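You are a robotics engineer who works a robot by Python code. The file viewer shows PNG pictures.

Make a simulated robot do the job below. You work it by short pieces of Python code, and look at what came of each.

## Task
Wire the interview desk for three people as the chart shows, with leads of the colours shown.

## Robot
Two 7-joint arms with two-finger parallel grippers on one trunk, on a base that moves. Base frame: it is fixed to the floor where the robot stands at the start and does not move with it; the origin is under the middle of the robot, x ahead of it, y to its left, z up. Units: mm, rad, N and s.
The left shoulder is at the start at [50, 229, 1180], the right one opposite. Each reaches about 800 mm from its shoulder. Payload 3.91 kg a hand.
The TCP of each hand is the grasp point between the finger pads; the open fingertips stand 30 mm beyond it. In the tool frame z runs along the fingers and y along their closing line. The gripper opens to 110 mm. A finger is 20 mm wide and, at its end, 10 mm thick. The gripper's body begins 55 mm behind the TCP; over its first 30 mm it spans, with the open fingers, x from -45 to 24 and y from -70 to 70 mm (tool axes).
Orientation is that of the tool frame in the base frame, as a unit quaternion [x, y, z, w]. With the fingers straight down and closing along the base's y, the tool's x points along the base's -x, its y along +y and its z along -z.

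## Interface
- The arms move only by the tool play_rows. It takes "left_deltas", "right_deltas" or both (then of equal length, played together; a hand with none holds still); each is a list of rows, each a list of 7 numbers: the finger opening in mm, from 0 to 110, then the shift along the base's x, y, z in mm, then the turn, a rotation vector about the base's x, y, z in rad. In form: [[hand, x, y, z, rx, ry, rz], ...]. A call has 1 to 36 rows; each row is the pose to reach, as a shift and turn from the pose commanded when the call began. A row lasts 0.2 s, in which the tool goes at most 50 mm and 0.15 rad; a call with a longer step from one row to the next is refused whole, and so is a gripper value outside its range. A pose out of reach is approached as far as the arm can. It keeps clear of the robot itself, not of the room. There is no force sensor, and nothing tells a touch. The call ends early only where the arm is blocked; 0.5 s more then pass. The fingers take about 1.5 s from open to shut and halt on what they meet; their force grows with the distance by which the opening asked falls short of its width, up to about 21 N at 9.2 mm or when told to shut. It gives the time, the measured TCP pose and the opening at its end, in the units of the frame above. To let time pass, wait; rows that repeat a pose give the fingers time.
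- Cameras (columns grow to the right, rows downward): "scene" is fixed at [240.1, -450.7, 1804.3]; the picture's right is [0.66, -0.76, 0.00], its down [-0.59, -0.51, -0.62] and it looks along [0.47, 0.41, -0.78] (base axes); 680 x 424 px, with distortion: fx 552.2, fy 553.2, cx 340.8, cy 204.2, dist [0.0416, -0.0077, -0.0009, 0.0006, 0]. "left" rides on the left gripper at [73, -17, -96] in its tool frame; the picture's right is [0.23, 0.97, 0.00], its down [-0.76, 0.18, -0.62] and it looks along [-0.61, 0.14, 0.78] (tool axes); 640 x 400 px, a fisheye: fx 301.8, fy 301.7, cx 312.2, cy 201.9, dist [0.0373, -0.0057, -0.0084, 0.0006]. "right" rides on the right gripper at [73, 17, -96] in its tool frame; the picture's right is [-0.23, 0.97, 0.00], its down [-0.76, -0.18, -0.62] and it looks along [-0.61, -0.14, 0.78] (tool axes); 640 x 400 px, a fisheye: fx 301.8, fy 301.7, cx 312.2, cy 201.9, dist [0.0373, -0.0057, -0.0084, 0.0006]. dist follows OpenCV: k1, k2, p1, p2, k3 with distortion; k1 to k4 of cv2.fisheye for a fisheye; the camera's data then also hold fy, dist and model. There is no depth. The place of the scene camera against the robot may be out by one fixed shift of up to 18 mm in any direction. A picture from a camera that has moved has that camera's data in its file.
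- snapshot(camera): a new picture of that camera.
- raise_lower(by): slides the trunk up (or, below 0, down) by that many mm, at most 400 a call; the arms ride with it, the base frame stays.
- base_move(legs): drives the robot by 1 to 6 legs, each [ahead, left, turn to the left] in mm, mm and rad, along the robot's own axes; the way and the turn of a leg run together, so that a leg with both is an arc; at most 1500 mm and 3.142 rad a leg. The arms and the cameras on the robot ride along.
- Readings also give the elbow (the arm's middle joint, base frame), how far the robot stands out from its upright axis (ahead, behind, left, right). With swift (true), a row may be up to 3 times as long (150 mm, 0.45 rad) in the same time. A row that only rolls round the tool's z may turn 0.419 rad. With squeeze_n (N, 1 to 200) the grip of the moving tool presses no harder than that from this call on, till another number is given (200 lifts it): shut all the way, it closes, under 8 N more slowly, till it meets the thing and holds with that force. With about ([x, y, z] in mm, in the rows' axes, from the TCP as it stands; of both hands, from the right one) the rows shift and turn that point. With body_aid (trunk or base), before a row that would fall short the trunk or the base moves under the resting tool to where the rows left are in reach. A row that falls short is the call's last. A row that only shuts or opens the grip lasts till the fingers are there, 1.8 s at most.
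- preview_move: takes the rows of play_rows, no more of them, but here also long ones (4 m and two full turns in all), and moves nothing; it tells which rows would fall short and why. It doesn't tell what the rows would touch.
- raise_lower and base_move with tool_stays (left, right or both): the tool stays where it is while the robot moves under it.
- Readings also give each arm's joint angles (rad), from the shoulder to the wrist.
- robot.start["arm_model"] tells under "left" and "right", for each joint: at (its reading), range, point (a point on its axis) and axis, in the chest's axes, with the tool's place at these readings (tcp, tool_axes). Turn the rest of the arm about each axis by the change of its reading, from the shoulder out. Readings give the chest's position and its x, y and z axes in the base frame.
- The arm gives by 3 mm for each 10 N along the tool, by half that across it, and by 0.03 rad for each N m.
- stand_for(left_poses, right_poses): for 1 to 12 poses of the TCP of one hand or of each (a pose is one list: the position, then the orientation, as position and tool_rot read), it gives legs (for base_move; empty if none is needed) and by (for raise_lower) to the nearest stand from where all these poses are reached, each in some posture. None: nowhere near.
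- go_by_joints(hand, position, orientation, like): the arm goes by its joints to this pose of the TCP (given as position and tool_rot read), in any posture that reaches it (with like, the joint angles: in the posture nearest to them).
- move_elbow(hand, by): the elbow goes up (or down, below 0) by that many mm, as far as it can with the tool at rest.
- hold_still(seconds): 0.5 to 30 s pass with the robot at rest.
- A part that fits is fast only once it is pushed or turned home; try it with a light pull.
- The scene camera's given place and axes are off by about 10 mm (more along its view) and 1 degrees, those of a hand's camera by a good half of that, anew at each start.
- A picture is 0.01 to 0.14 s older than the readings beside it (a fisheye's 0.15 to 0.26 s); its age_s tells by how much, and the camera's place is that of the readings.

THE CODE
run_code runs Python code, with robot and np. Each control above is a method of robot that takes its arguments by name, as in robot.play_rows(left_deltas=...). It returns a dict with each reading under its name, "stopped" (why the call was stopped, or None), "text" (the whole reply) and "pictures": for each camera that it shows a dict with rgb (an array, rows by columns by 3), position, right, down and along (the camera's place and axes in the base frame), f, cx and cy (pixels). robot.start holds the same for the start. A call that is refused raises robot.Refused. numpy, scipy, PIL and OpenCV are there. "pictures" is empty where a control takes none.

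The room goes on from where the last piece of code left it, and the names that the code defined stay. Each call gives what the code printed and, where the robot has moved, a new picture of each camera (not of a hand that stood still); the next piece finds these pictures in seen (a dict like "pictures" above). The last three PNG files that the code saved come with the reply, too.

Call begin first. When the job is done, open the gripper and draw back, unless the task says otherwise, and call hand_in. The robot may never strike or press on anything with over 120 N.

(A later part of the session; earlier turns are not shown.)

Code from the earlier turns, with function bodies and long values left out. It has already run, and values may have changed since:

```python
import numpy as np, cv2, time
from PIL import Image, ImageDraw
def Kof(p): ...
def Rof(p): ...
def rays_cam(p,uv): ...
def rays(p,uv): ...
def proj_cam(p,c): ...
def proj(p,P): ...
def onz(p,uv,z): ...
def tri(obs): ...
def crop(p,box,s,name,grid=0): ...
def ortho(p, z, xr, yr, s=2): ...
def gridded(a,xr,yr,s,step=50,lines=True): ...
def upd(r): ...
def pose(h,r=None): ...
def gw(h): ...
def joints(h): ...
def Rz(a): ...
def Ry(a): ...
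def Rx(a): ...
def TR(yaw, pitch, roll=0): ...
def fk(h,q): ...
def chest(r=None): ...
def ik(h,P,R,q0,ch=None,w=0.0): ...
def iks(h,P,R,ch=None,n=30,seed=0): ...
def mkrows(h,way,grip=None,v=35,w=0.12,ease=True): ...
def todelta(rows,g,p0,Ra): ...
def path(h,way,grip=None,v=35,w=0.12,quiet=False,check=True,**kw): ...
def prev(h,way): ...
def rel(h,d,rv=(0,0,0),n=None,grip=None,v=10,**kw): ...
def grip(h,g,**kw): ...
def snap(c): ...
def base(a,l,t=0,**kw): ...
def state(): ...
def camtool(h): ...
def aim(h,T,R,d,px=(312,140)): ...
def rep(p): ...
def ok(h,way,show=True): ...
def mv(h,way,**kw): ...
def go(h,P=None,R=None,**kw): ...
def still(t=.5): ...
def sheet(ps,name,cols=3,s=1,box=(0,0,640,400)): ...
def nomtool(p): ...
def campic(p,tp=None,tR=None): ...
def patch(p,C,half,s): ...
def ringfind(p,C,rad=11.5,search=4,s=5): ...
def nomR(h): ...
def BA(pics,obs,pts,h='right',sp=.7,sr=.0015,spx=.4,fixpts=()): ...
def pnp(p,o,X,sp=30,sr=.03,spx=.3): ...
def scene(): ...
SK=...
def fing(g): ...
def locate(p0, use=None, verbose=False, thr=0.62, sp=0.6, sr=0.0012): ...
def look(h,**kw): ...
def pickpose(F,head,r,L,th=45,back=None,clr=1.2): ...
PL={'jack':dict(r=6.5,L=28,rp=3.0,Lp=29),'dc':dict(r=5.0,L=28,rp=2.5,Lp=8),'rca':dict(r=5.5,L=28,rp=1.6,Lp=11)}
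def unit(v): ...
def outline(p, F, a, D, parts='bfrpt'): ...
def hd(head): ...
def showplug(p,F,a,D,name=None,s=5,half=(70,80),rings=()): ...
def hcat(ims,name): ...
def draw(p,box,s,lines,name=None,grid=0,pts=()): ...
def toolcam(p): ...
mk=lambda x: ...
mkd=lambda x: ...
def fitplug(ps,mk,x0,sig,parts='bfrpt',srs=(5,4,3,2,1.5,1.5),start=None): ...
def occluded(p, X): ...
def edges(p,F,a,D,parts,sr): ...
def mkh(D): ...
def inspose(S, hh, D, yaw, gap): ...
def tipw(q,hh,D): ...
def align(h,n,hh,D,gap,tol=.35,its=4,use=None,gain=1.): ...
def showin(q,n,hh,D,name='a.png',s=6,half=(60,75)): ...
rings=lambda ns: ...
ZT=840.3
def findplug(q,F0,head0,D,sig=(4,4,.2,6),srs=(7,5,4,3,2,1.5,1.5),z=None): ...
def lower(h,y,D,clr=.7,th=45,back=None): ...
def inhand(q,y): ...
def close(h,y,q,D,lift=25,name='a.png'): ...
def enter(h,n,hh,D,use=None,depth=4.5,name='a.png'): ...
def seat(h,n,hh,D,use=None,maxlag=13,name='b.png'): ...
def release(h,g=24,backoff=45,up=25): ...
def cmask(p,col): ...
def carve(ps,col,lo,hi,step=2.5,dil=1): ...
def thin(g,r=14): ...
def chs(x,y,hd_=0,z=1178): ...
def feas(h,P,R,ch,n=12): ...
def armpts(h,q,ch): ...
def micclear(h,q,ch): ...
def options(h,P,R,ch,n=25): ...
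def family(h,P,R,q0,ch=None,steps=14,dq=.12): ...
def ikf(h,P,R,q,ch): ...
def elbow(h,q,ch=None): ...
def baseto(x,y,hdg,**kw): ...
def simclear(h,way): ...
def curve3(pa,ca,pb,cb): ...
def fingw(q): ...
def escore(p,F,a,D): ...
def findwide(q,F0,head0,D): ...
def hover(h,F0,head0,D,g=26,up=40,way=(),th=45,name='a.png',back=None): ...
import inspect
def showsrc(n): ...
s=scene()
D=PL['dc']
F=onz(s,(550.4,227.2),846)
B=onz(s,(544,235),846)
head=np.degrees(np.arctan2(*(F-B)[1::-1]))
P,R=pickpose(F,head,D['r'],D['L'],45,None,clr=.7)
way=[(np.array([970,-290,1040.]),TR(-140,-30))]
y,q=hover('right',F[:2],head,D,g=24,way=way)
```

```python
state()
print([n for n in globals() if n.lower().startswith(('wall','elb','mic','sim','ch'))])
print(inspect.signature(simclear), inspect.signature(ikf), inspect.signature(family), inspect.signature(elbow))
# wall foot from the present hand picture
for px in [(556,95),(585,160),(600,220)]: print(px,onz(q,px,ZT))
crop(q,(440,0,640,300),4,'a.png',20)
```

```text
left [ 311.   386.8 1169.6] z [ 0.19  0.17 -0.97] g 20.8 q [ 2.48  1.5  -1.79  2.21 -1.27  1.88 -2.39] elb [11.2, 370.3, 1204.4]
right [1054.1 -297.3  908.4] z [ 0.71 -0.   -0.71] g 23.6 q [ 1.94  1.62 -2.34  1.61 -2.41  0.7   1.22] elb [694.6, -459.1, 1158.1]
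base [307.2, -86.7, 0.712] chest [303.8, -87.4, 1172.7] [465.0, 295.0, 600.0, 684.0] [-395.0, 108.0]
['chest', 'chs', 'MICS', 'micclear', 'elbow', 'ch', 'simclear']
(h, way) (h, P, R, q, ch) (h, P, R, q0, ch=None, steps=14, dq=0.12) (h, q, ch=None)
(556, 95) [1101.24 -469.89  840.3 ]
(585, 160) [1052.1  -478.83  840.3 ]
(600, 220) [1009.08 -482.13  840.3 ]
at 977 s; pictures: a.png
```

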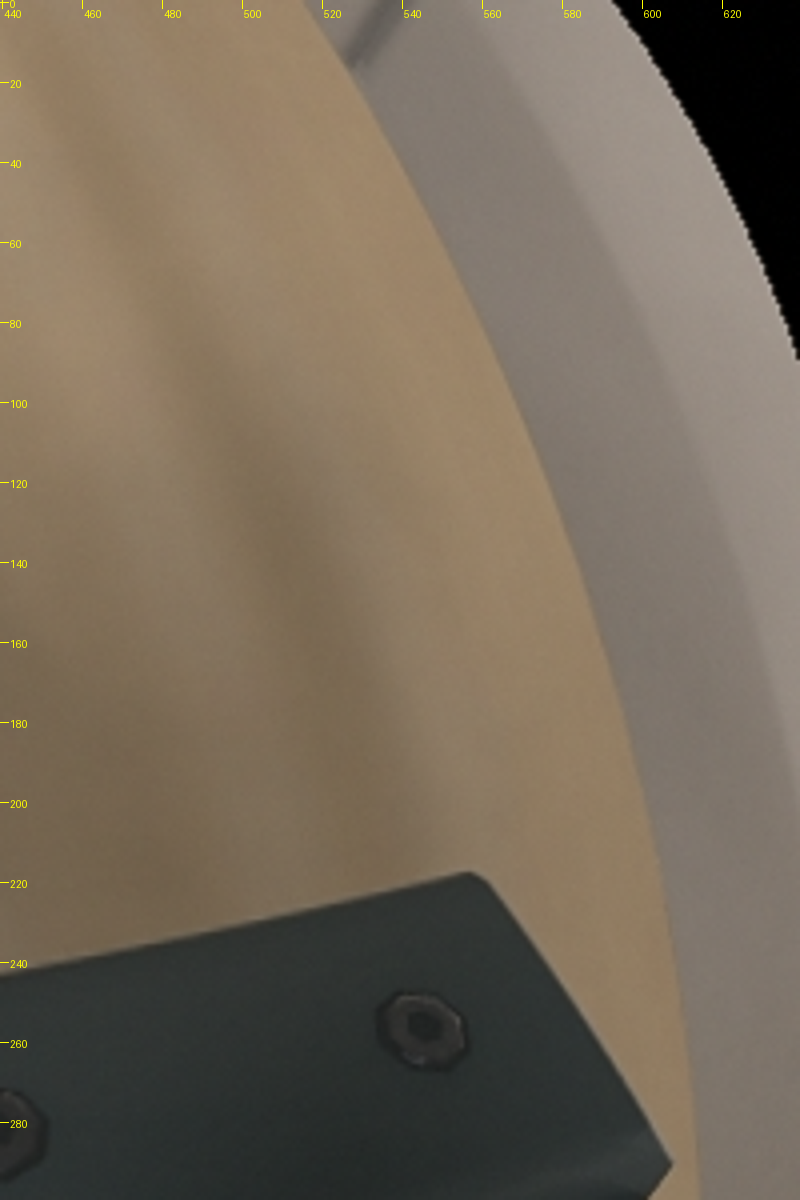

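```python
y,q=lower('right',y,D); HH=close('right',y,q,D,name='b.png')
mv('right',[(np.array([1020,-270,1010.]),TR(-150,-32)),(np.array([920,-220,1090.]),TR(-75,5))],v=18,w=.09)
for yaw in (0,10,20,30):
    Pi,Ri=inspose(SK['B18'],HH,D,yaw,22)
    print(yaw,ok('right',[(np.array([830,-110,1090.]),TR(-10,35)),(Pi+[-5,0,45],Ri),(Pi,Ri),(Pi-[0,0,40],Ri)]))
state()
```

```text
lower [1094.33 -299.34  845.85   -0.28] 0.25 d [ -0.94   0.89 -10.27] [-0.11 -0.04  0.24]
lower [1094.38 -298.74  845.84   -0.04] 0.31 d [ 0.68 -0.43  0.39] [0.19 0.22 0.55]
lower [1094.27 -298.36  845.85   -0.06] 0.3 d [0.02 0.66 0.3 ] [0.19 0.13 0.47]
grip 10.7 10.7 h0 [-5.91 -0.1  26.85 44.87  0.2 ] hh [-5.97 -0.21 26.84 44.85  0.15] 0.32
right at [ 919.8 -219.5 1089.5] err [-0.2  0.5 -0.5] 0.0016 grip 10.7 q [ 1.99  1.46 -1.71  1.68 -1.56  1.9  -0.91]
0 True
10 True
PREVIEW 9 right hand would fall short: row 7 (row 7: joint 4 at its end (1 is at the shoulder); short by 9.0 mm and 0.052 rad; another posture of the arm reaches the last pose; with body_aid the robot looks for a place from which the rows are in reach)
20 False
PREVIEW 10 right hand would fall short: row 8 (row 8: joint 4 at its end (1 is at the shoulder); short by 25.0 mm and 0.192 rad; another posture of the arm reaches the last pose; with body_aid the robot looks for a place from which the rows are in reach)
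30 False
left [ 311.   386.7 1169.6] z [ 0.19  0.17 -0.97] g 20.8 q [ 2.48  1.5  -1.8   2.22 -1.28  1.87 -2.39] elb [13.4, 371.5, 1207.9]
right [ 919.8 -219.5 1089.5] z [ 0.02 -0.08 -1.  ] g 10.7 q [ 1.99  1.46 -1.71  1.68 -1.56  1.9  -0.91] elb [731.5, -426.5, 1198.3]
base [307.2, -86.7, 0.712] chest [304.4, -87.2, 1177.3] [455.0, 295.0, 600.0, 588.0] [-394.0, 109.0]
at 991 s; pictures: scene, right, b.png
```

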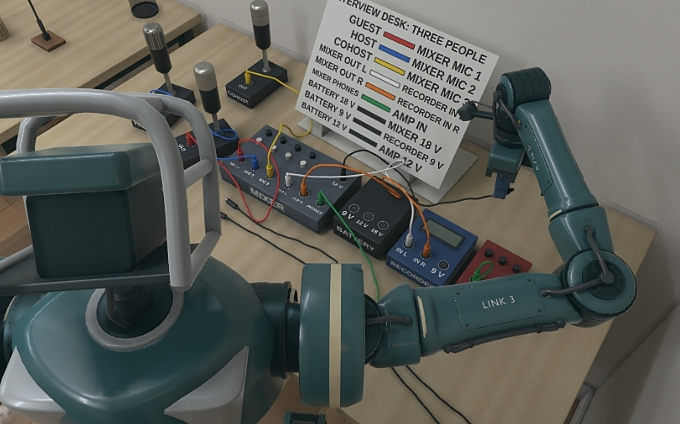

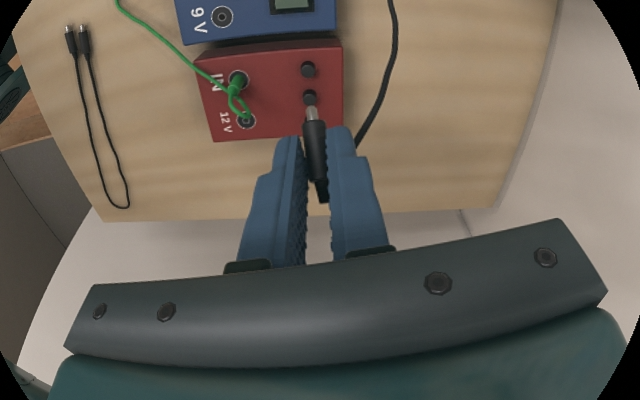

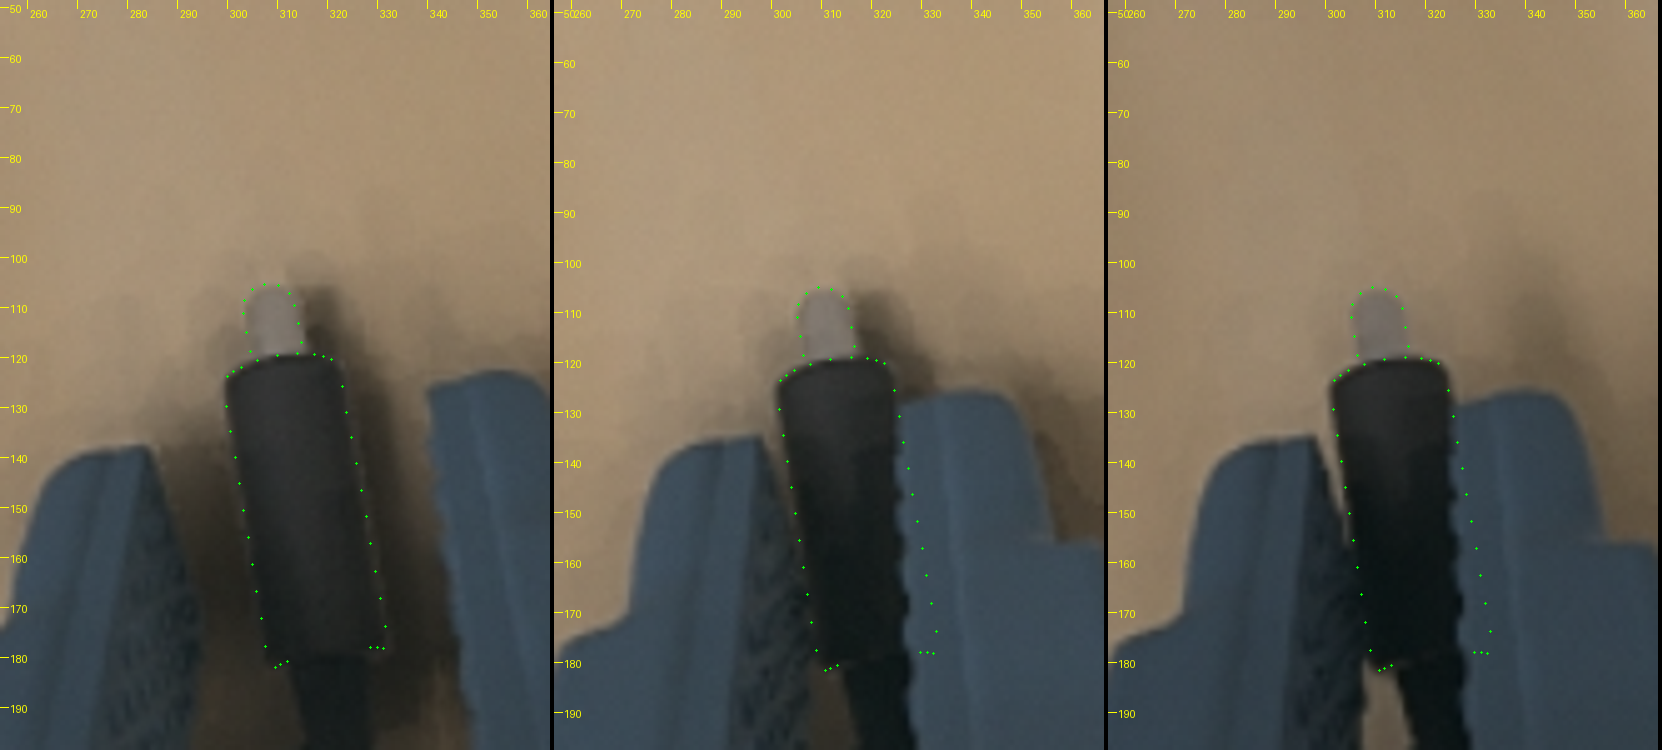

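```python
mv('right',[(np.array([840,-160,1090.]),TR(-25,28))],v=18,w=.09)
baseto(240,-40,20,tool_stays='right'); baseto(200,60,0,tool_stays='right'); state()
Pi,Ri=inspose(SK['B18'],HH,D,5,22)
print(ok('right',[(np.array([815,-70,1080.]),TR(0,42)),(Pi+[-5,0,45],Ri),(Pi,Ri),(Pi-[0,0,40],Ri)]))
mv('right',[(np.array([815,-70,1080.]),TR(0,42)),(Pi+[-5,0,45],Ri)],v=15,w=.08)
s=scene(); crop(s,(270,110,560,330),5,'a.png')
```

```text
right at [ 839.9 -161.6 1090.3] err [-0.1 -1.6  0.3] 0.0037 grip 10.7 q [ 1.96  1.42 -1.68  2.25 -1.83  1.93 -1.28]
base None [234.8, -40.5, 0.351] [562.0, 295.0, 599.0, 530.0]
base None [204.3, 55.3, 0.004] [665.0, 295.0, 599.0, 435.0]
left [ 517.   415.6 1170.5] z [ 0.26 -0.   -0.97] g 20.8 q [ 2.48  1.5  -1.79  2.21 -1.27  1.88 -2.38] elb [277.9, 596.7, 1203.6]
right [ 840.1 -159.6 1090.3] z [ 0.43 -0.19 -0.88] g 10.7 q [ 1.82  0.53 -1.72  1.26 -1.81  1.42 -1.95] elb [522.4, -308.3, 1240.4]
base [204.3, 55.4, 0.004] chest [200.9, 60.2, 1174.1] [665.0, 295.0, 600.0, 435.0] [-393.0, 110.0]
True
right at [ 798.2  -46.1 1011.6] err [ 0.65 -0.43 -0.11] 0.0029 grip 10.7 q [ 1.68  0.56 -1.8   1.72 -2.27  1.09 -1.82]
at 1007 s; pictures: scene, right, left, a.png
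```

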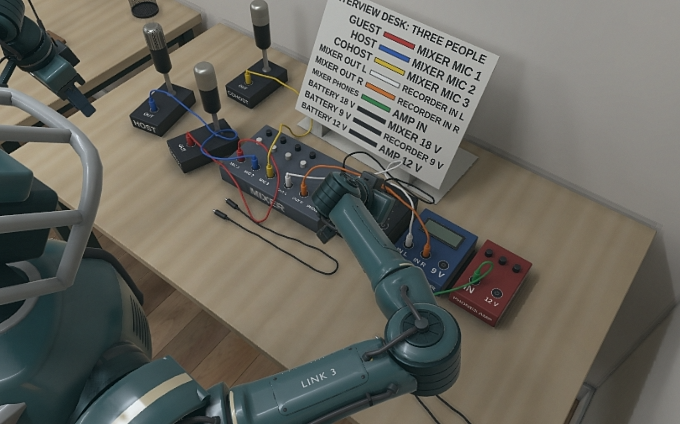

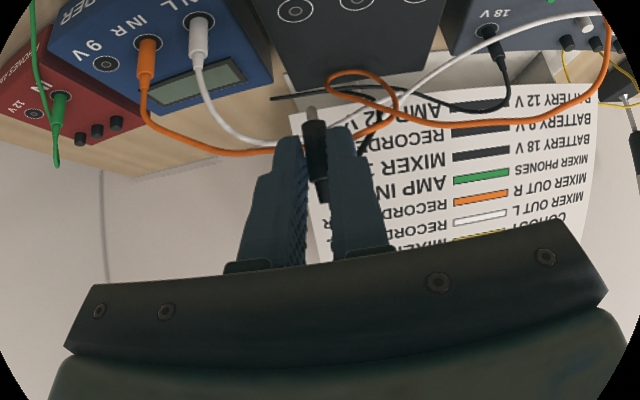

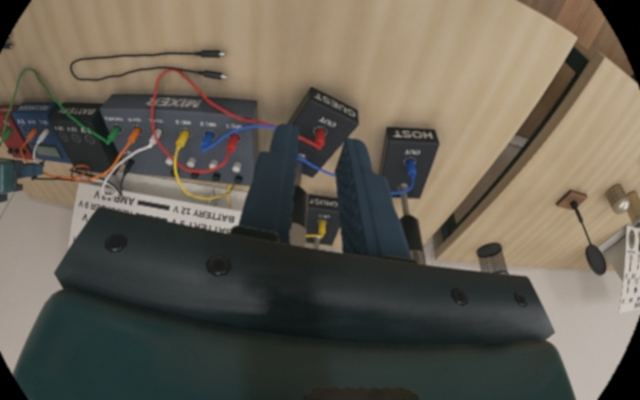

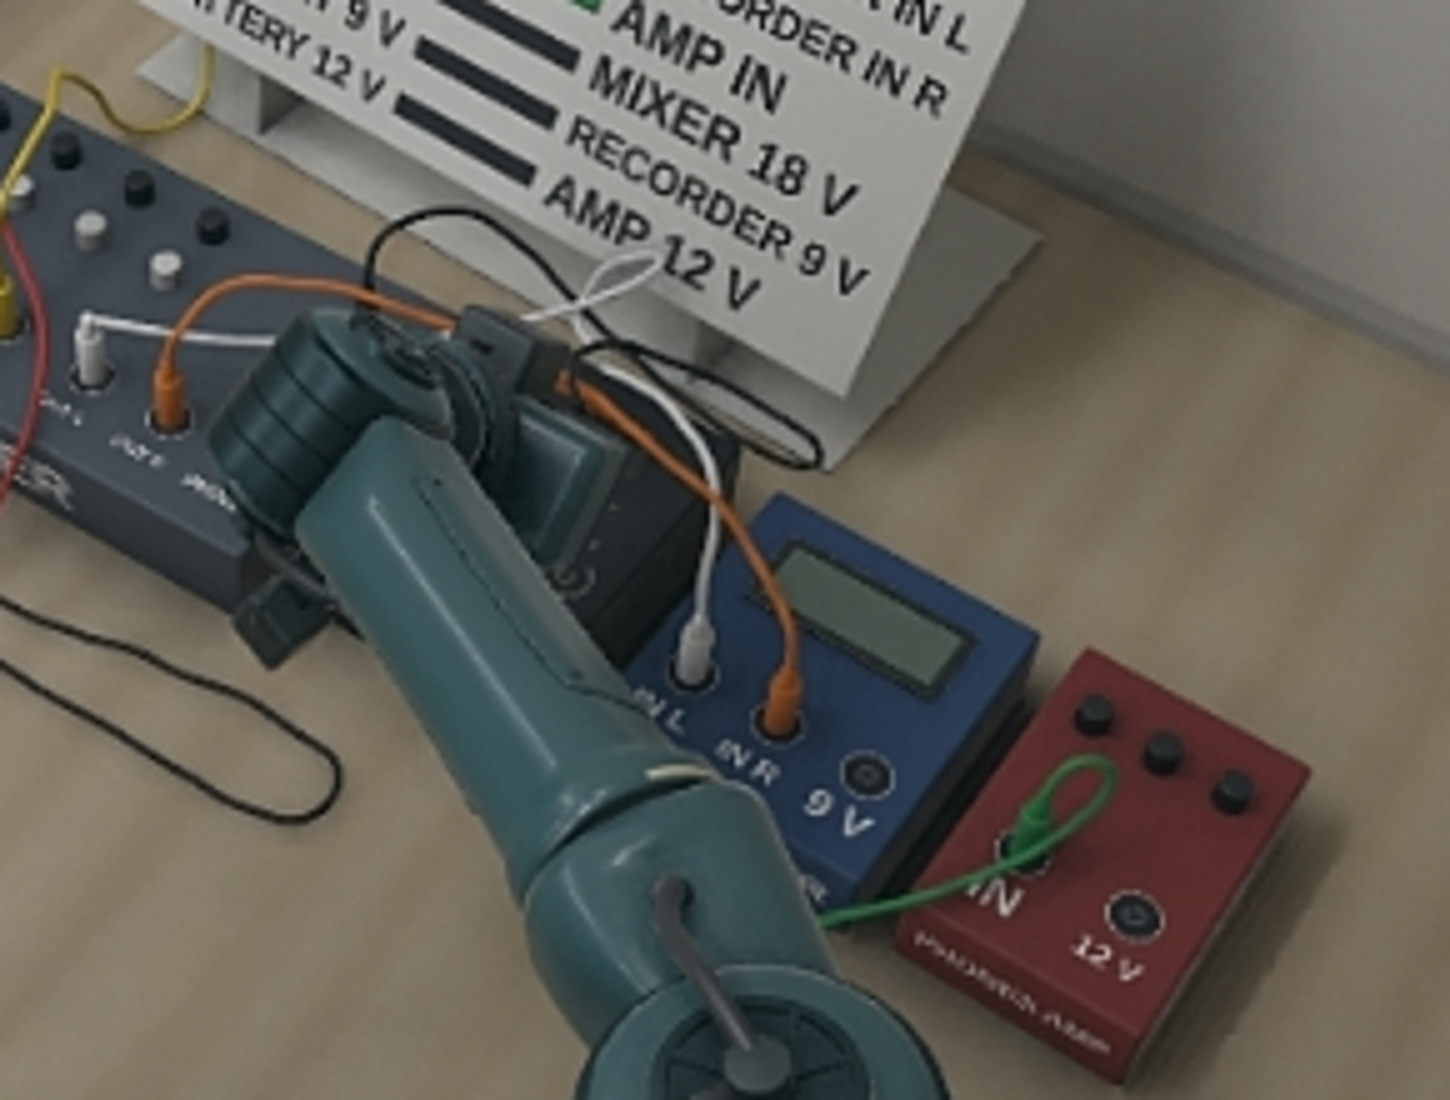

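```python
mv('right',[(Pi,Ri)],v=12,w=.08)
U=['B18','B12','B9','R9']
q,e=enter('right','B18',HH,D,U,depth=4)
if e[2]<-2.2 and np.linalg.norm(e[:2])<1.3: okk=seat('right','B18',HH,D,U)
```

```text
right at [803.1 -43.7 966.3] err [ 0.55  1.97 -0.41] 0.0032 grip 10.7 q [ 1.59  0.54 -1.83  1.67 -2.37  1.03 -1.78]
align B18 err [  0.18  -0.4  -12.34] tilt [-0.16 -0.03] ['B18', 'B12', 'B9', 'R9']
align B18 err [-0.57  0.39 -0.78] tilt [-0.15 -0.06] ['B18', 'B12', 'B9', 'R9']
align B18 err [-0.61  0.4  -7.42] tilt [-0.14 -0.05] ['B18', 'B12', 'B9', 'R9']
align B18 err [0.3  0.65 0.79] tilt [-0.16 -0.04] ['B18', 'B12', 'B9', 'R9']
align B18 err [ 0.04 -0.92 -0.49] tilt [-0.16 -0.06] ['B18', 'B12', 'B9', 'R9']
align B18 err [ 0.16  0.57 -0.37] tilt [-0.17 -0.05] ['B18', 'B12', 'B9', 'R9']
entered [ 0.12 -0.33 -2.71] [ 0.26 -0.1 ] ['B18', 'B12', 'B9', 'R9']
seat cmd -10.0 [ 0.09 -0.09 -5.01] [ 0.63 -0.03] ['B18', 'B12', 'B9', 'R9']
seat cmd -16.0 [  0.29   0.08 -10.09] [0.72 0.02] ['B12', 'B9', 'R9']
seat cmd -18.0 [  0.58   0.12 -10.18] [0.99 0.04] ['B12', 'B9', 'R9']
done True after light pull [  0.02  -0.13 -10.17] ['B12', 'B9', 'R9']
at 1022 s; pictures: scene, right, a.png, b.png
```

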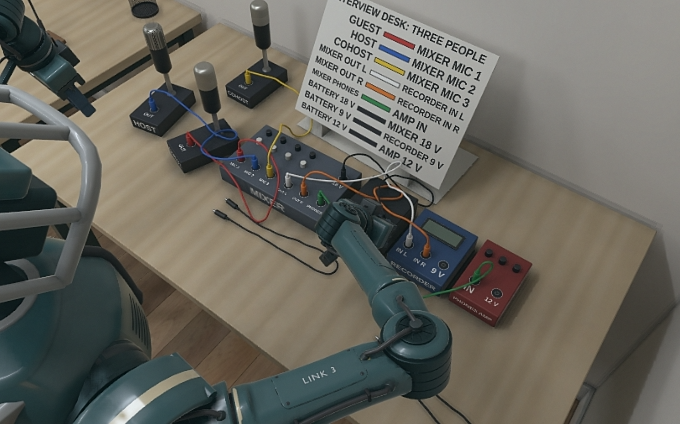

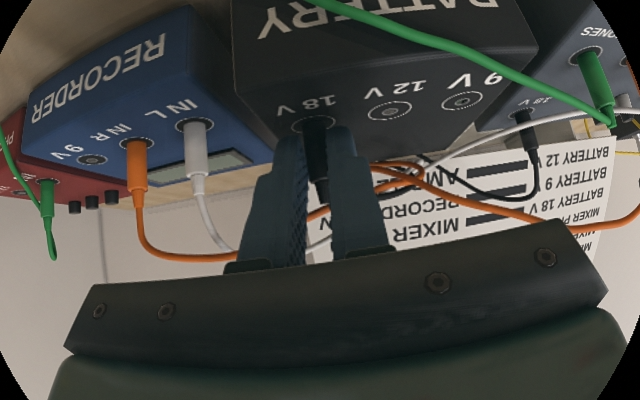

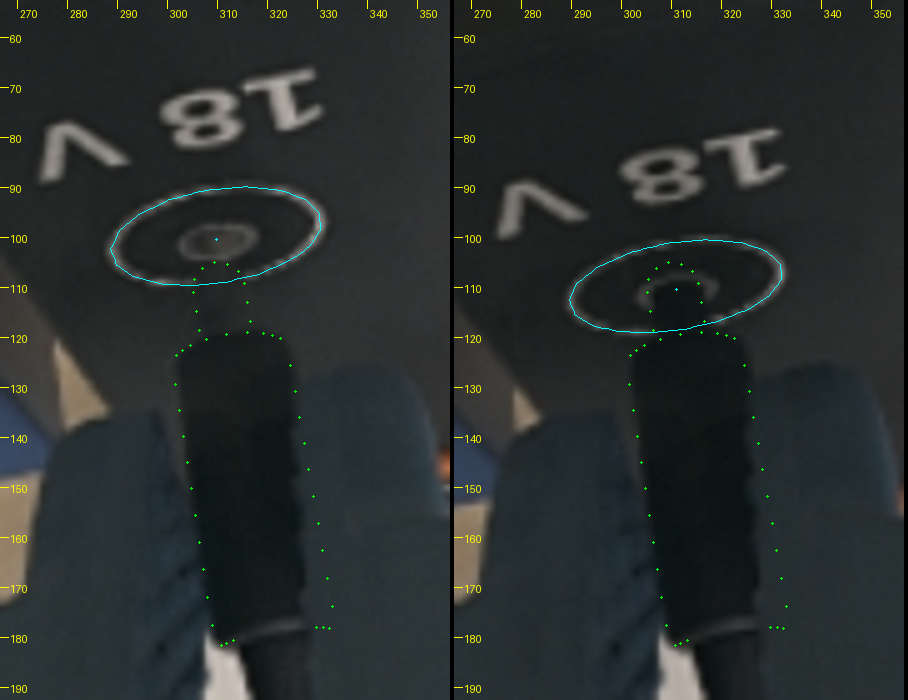

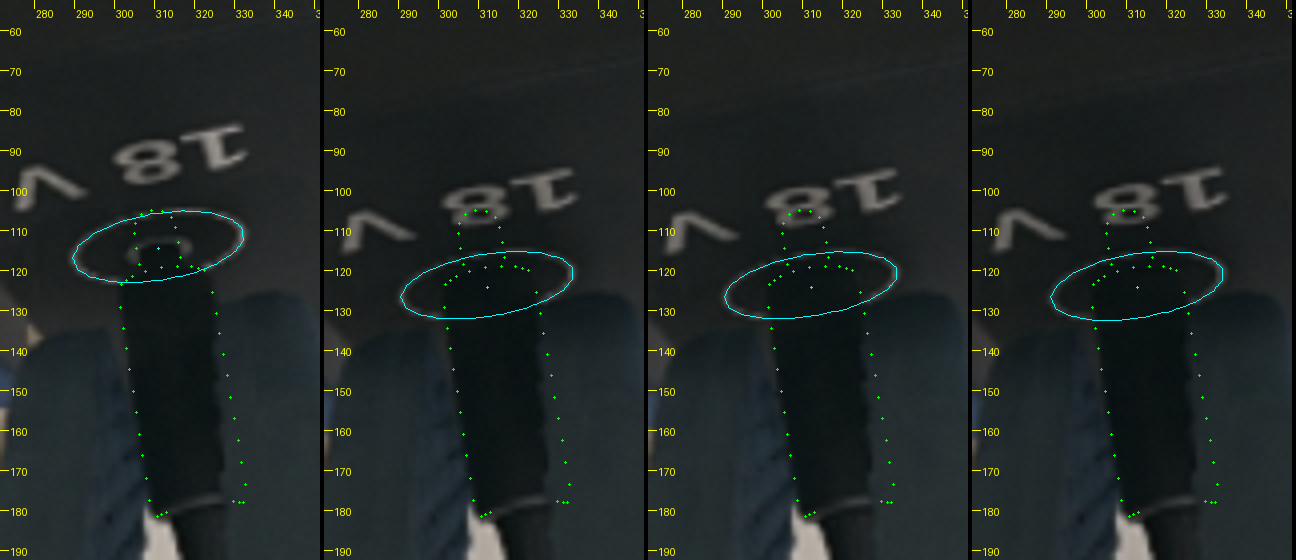

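```python
q=release('right',g=21,backoff=42,up=32)
s=scene(); 
y,q=hover('right',[646,284],98,D,g=24,way=[(np.array([690,40,1040.]),TR(-15,25)),(np.array([640,200,990.]),TR(-60,-25))])
```

```text
right at [650.4 250.6 909.3] err [-0.45  1.1   0.02] 0.0063 grip 23.6 q [ 1.12  0.01 -1.36  1.22 -1.58  0.95 -0.7 ]
plug [644.62 280.26 845.89  97.74] (0.19, np.float64(2.34)) ['M2']
at 1034 s; pictures: scene, right, a.png
```

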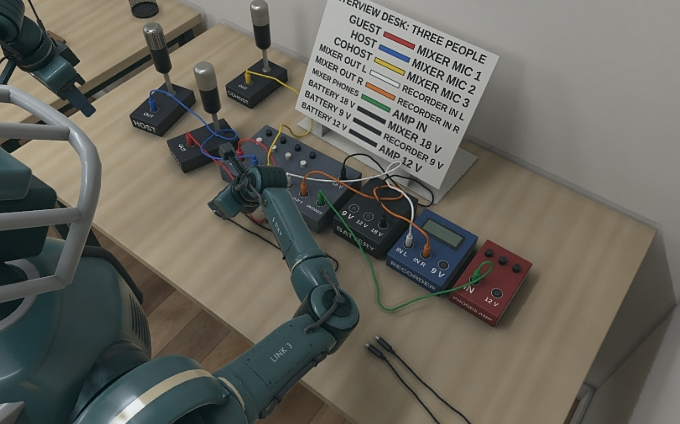

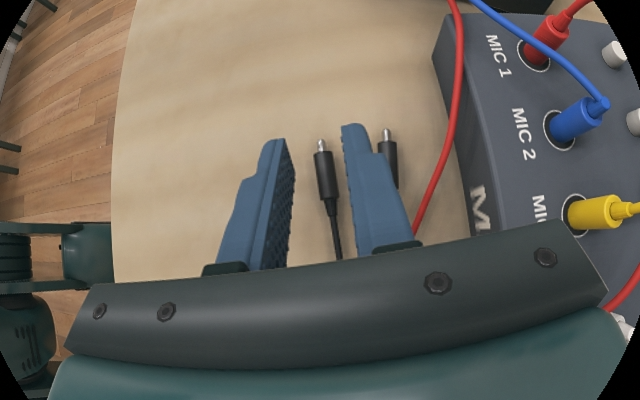

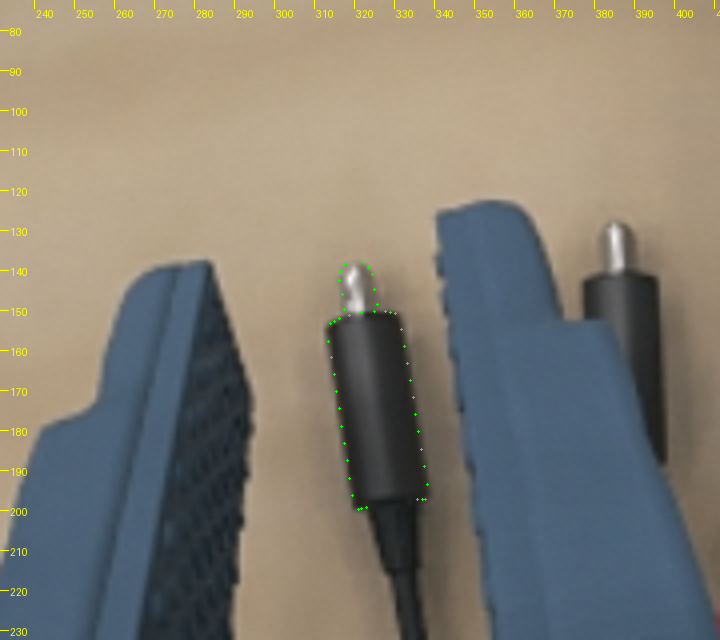

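```python
y,q=lower('right',y,D); HH=close('right',y,q,D,name='b.png')
Pi,Ri=inspose(SK['B9'],HH,D,0,22)
print(ok('right',[(np.array([610,190,950.]),TR(-70,-25)),(np.array([680,50,1020.]),TR(-15,30)),(Pi+[-15,0,35],Ri),(Pi,Ri),(Pi-[0,0,35],Ri)]))
```

```text
lower [644.86 280.33 845.86  97.52] 0.16 d [-0.3   0.02 -8.4 ] [-0.28  0.28 -0.1 ]
lower [645.2  280.68 845.87  97.48] 0.23 d [-0.64  0.41 -0.61] [ 0.1 -0.1 -0.2]
lower [644.84 280.53 845.87  97.43] 0.29 d [-0.1 -0.2  0.3] [ 0.19 -0.12 -0.22]
grip 10.4 10.4 h0 [-5.9  -0.1  26.72 45.17  0.2 ] hh [-5.96 -0.19 26.55 45.19  0.14] 0.3
True
at 1041 s; pictures: scene, right, b.png
```

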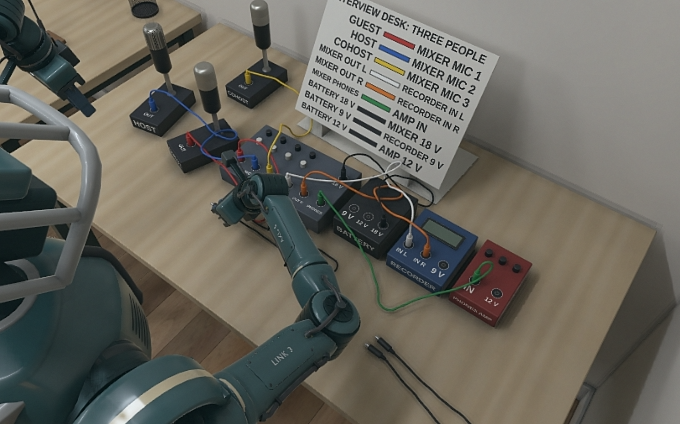

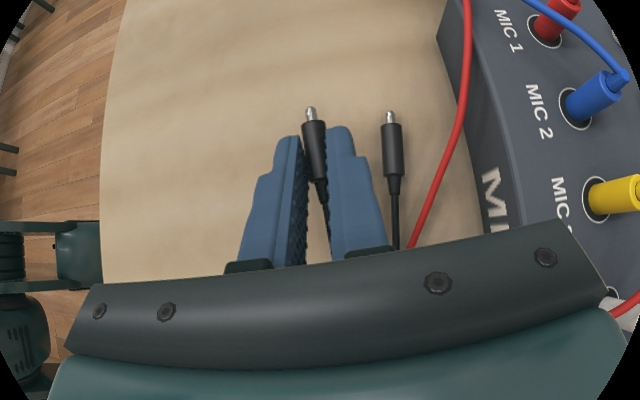

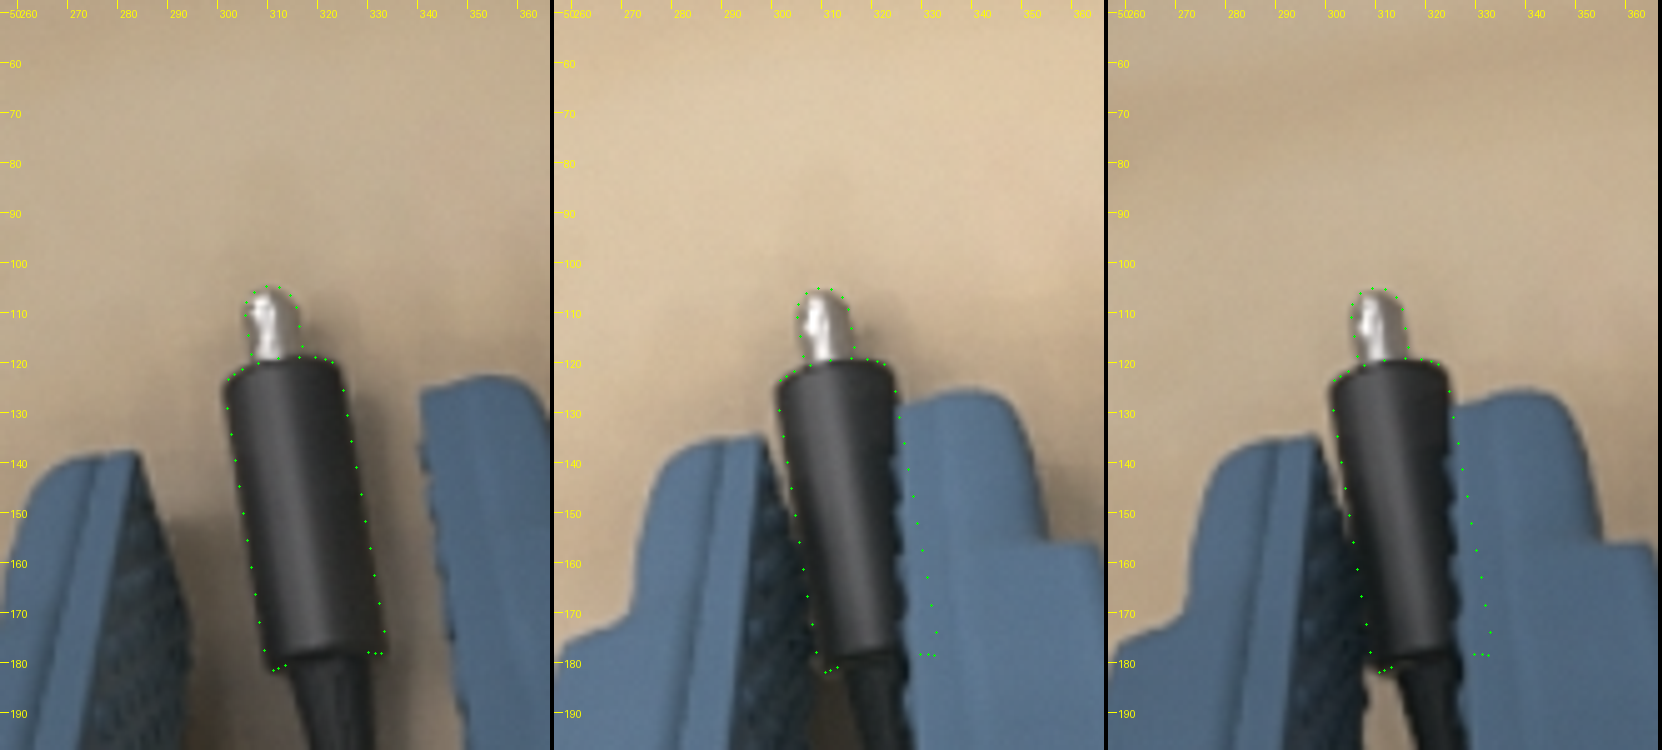

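```python
mv('right',[(np.array([610,190,950.]),TR(-70,-25)),(np.array([680,50,1020.]),TR(-15,30)),(Pi+[-15,0,35],Ri),(Pi,Ri)],v=18,w=.09)
q=look('right',verbose=True); print(list(q['rings']), tipw(q,HH,D)[0]-SK['B9'])
s=scene(); crop(s,(190,130,480,350),5,'a.png')
```

```text
right at [796.8  31.6 967. ] err [-0.41  1.48  0.7 ] 0.0038 grip 10.4 q [ 1.63  0.28 -1.89  1.55 -2.34  1.14 -1.56]
locate ['B12', 'B18', 'B9', 'R9'] corr [ 0.12 -0.11  0.46] [ 0.14 -0.09  0.33] res 0.075
['B12', 'B18', 'B9', 'R9'] [-0.03  1.3  22.75]
at 1050 s; pictures: scene, right, a.png
```

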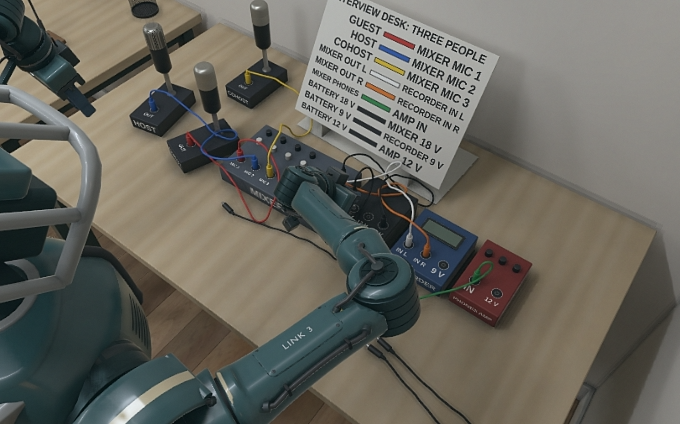

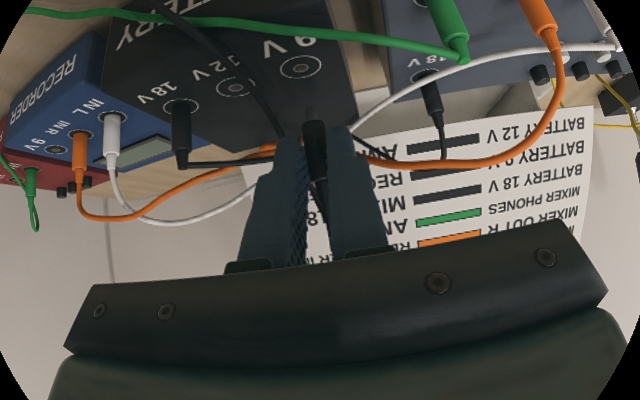

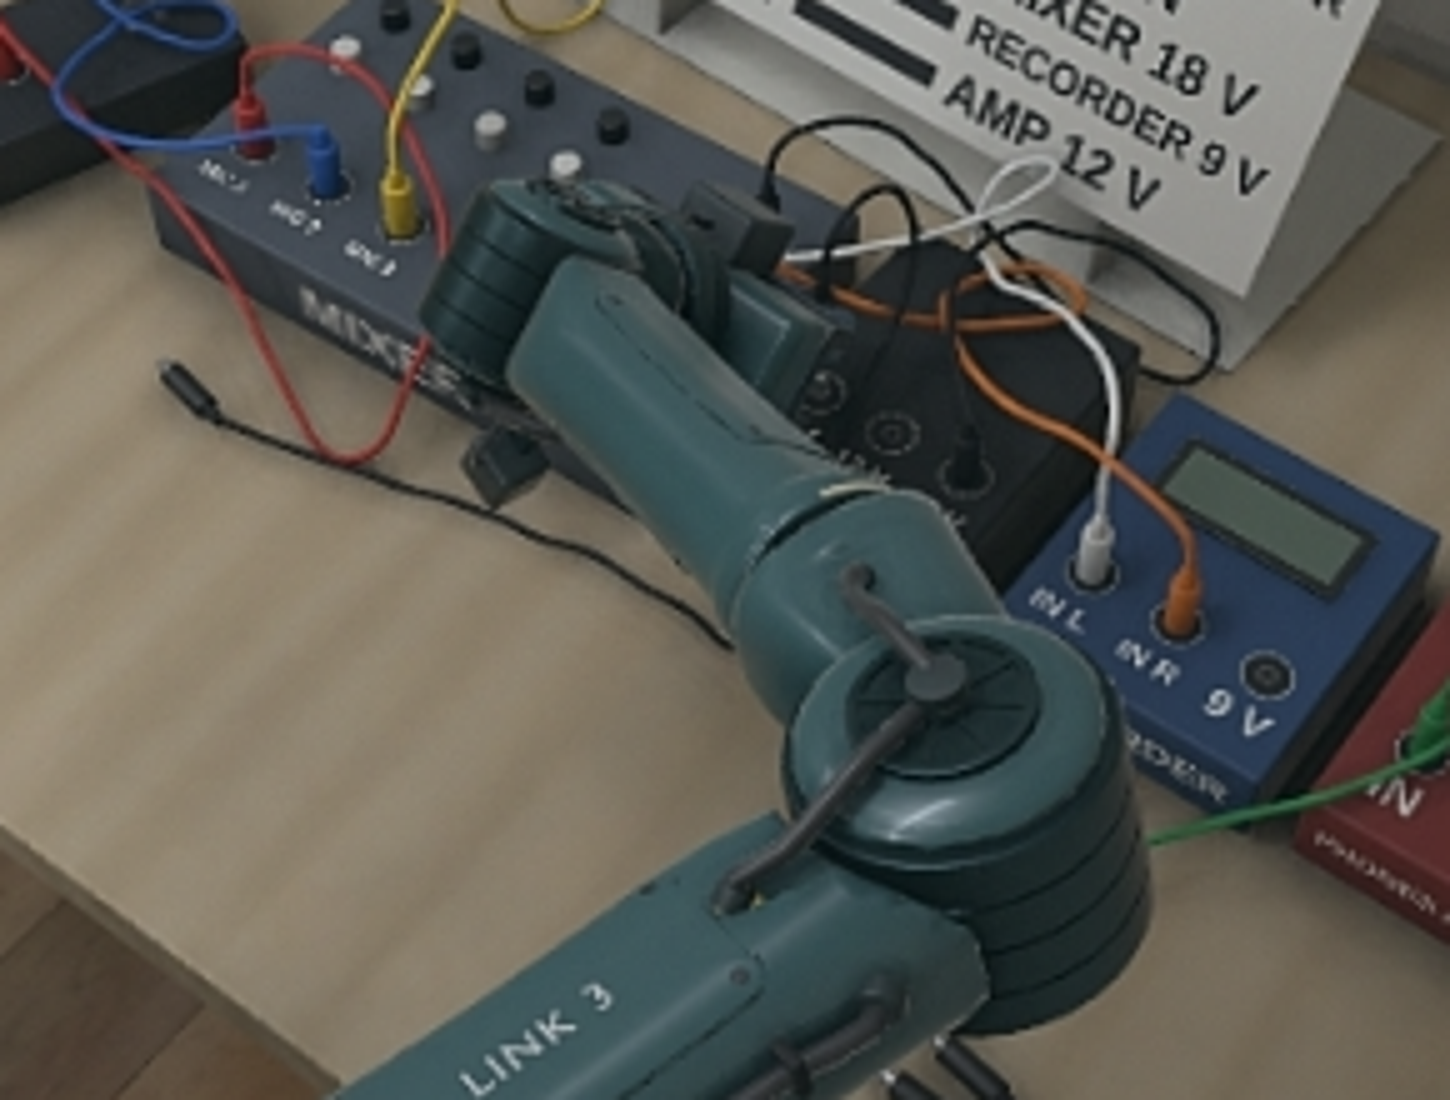

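```python
U=['B9','B12','B18','R9']
q,e=enter('right','B9',HH,D,U,depth=4)
if e[2]<-2.2 and np.linalg.norm(e[:2])<1.3: okk=seat('right','B9',HH,D,U)
```

```text
align B9 err [  0.06  -1.14 -13.76] tilt [0.04 0.18] ['B9', 'B12', 'B18', 'R9']
align B9 err [-0.34  0.18  0.49] tilt [0.02 0.19] ['B9', 'B12', 'B18', 'R9']
align B9 err [-0.44  0.07 -6.26] tilt [0.02 0.18] ['B9', 'B12', 'B18', 'R9']
align B9 err [-0.24 -0.06 -0.2 ] tilt [0.01 0.18] ['B9', 'B12', 'B18', 'R9']
entered [ 0.55  0.12 -2.54] [0.29 0.2 ] ['B9']
seat cmd -10.0 [ 0.94  0.33 -5.08] [0.71 0.2 ] ['B9']
seat cmd -16.0 [ 0.43  1.14 -9.61] [0.87 0.19] []
seat cmd -18.0 [  0.43   1.8  -10.3 ] [1.02 0.26] []
seat cmd -20.0 [ 0.3   1.28 -9.8 ] [1.27 0.39] []
done True after light pull [-0.13  1.31 -9.59] []
at 1062 s; pictures: scene, right, a.png, b.png
```

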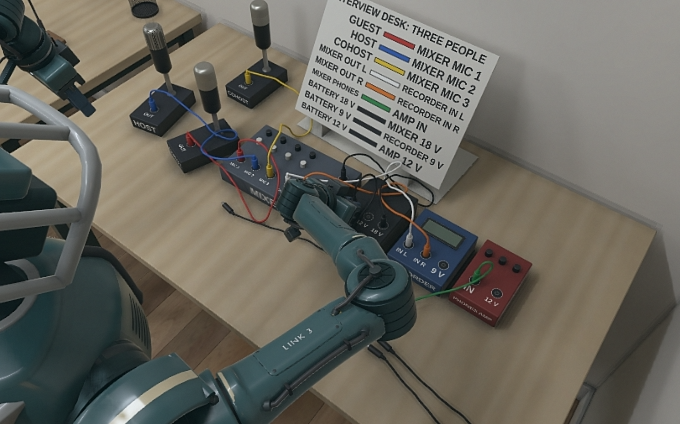

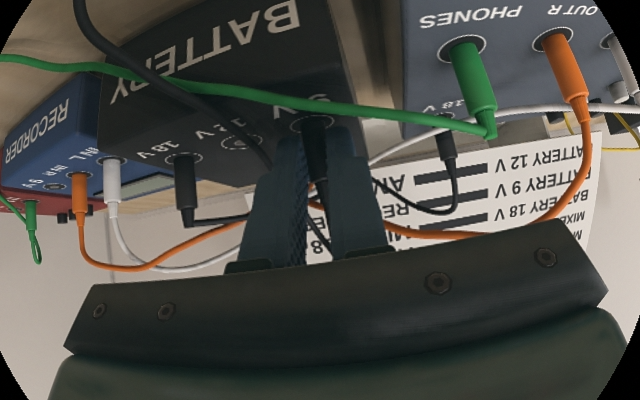

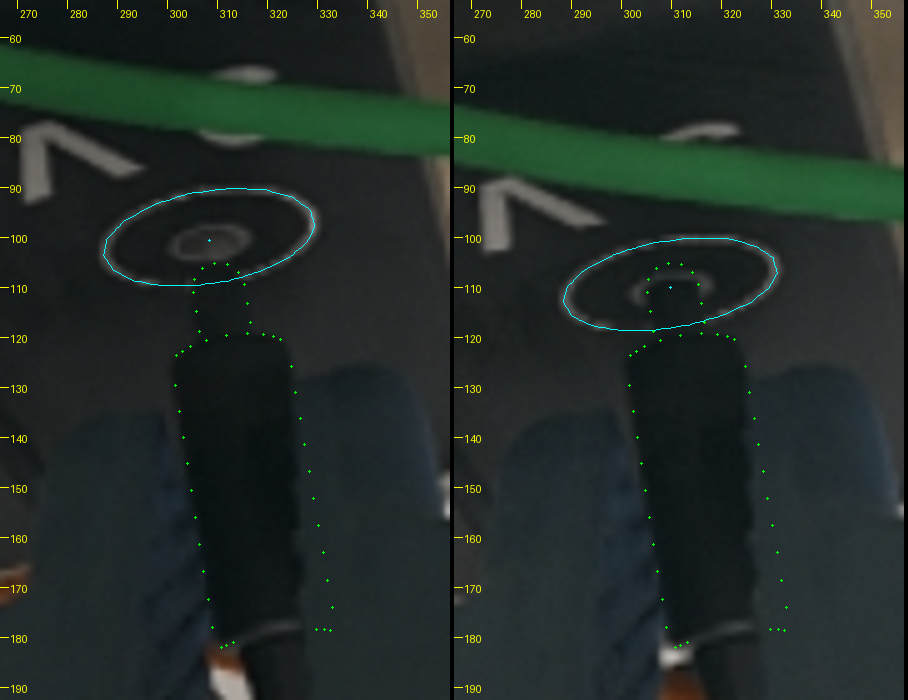

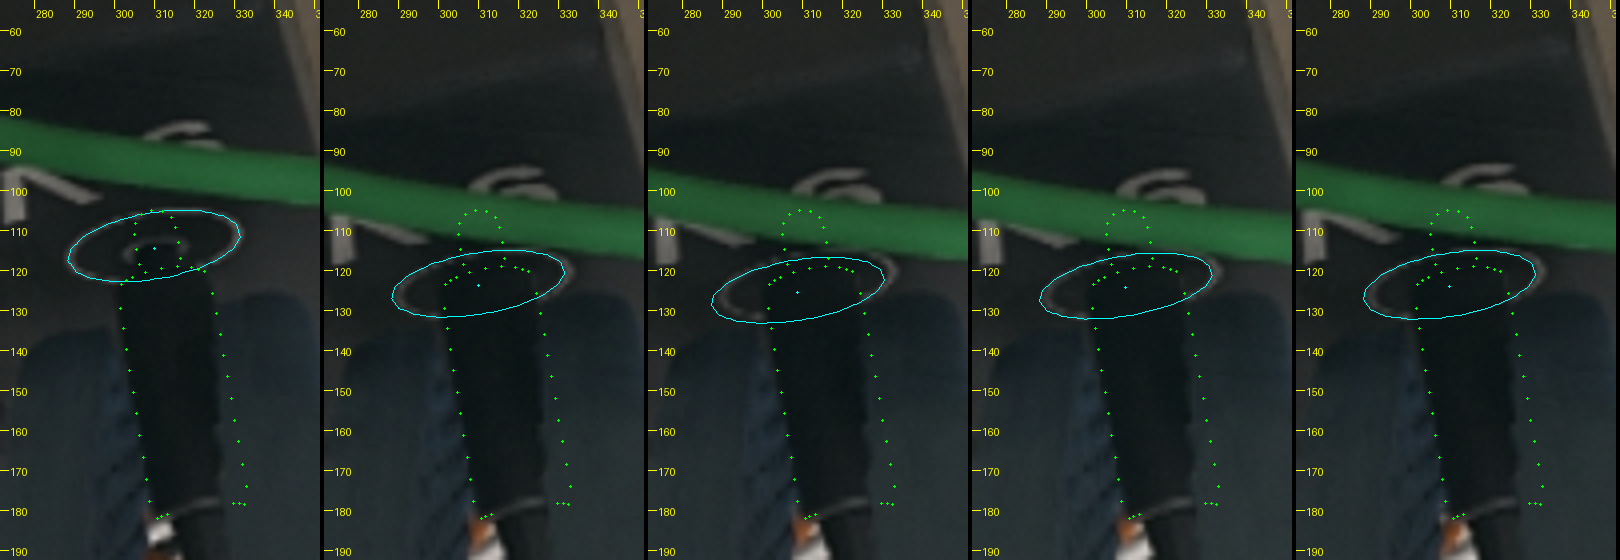

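```python
q=release('right',g=20,backoff=42,up=34)
mv('right',[(np.array([690,0,1050.]),TR(-10,25))],v=22,w=.1); q1=look('right')
mv('right',[(np.array([600,-300,1110.]),TR(-15,10))],v=30,w=.1)
s=scene(); crop(s,(190,130,500,350),5,'a.png')
xr=(560,900); yr=(-260,340)
gridded(ortho(s,ZT+5.5,xr,yr,3),xr,yr,3,20,False).save('b.png')
Image.fromarray(q1['rgb'][:260]).resize((1600,650),Image.BICUBIC).save('c.png')
```

```text
right at [ 692.    -0.1 1049.6] err [ 2.  -0.1 -0.4] 0.0044 grip 20.3 q [ 1.8   0.42 -1.69  1.82 -1.81  1.49 -1.55]
right at [ 600.8 -299.1 1110.8] err [0.8 0.9 0.8] 0.0041 grip 20.3 q [ 1.96  1.33 -1.58  2.01 -1.47  1.76 -2.19]
at 1072 s; pictures: scene, right, a.png, b.png, c.png
```

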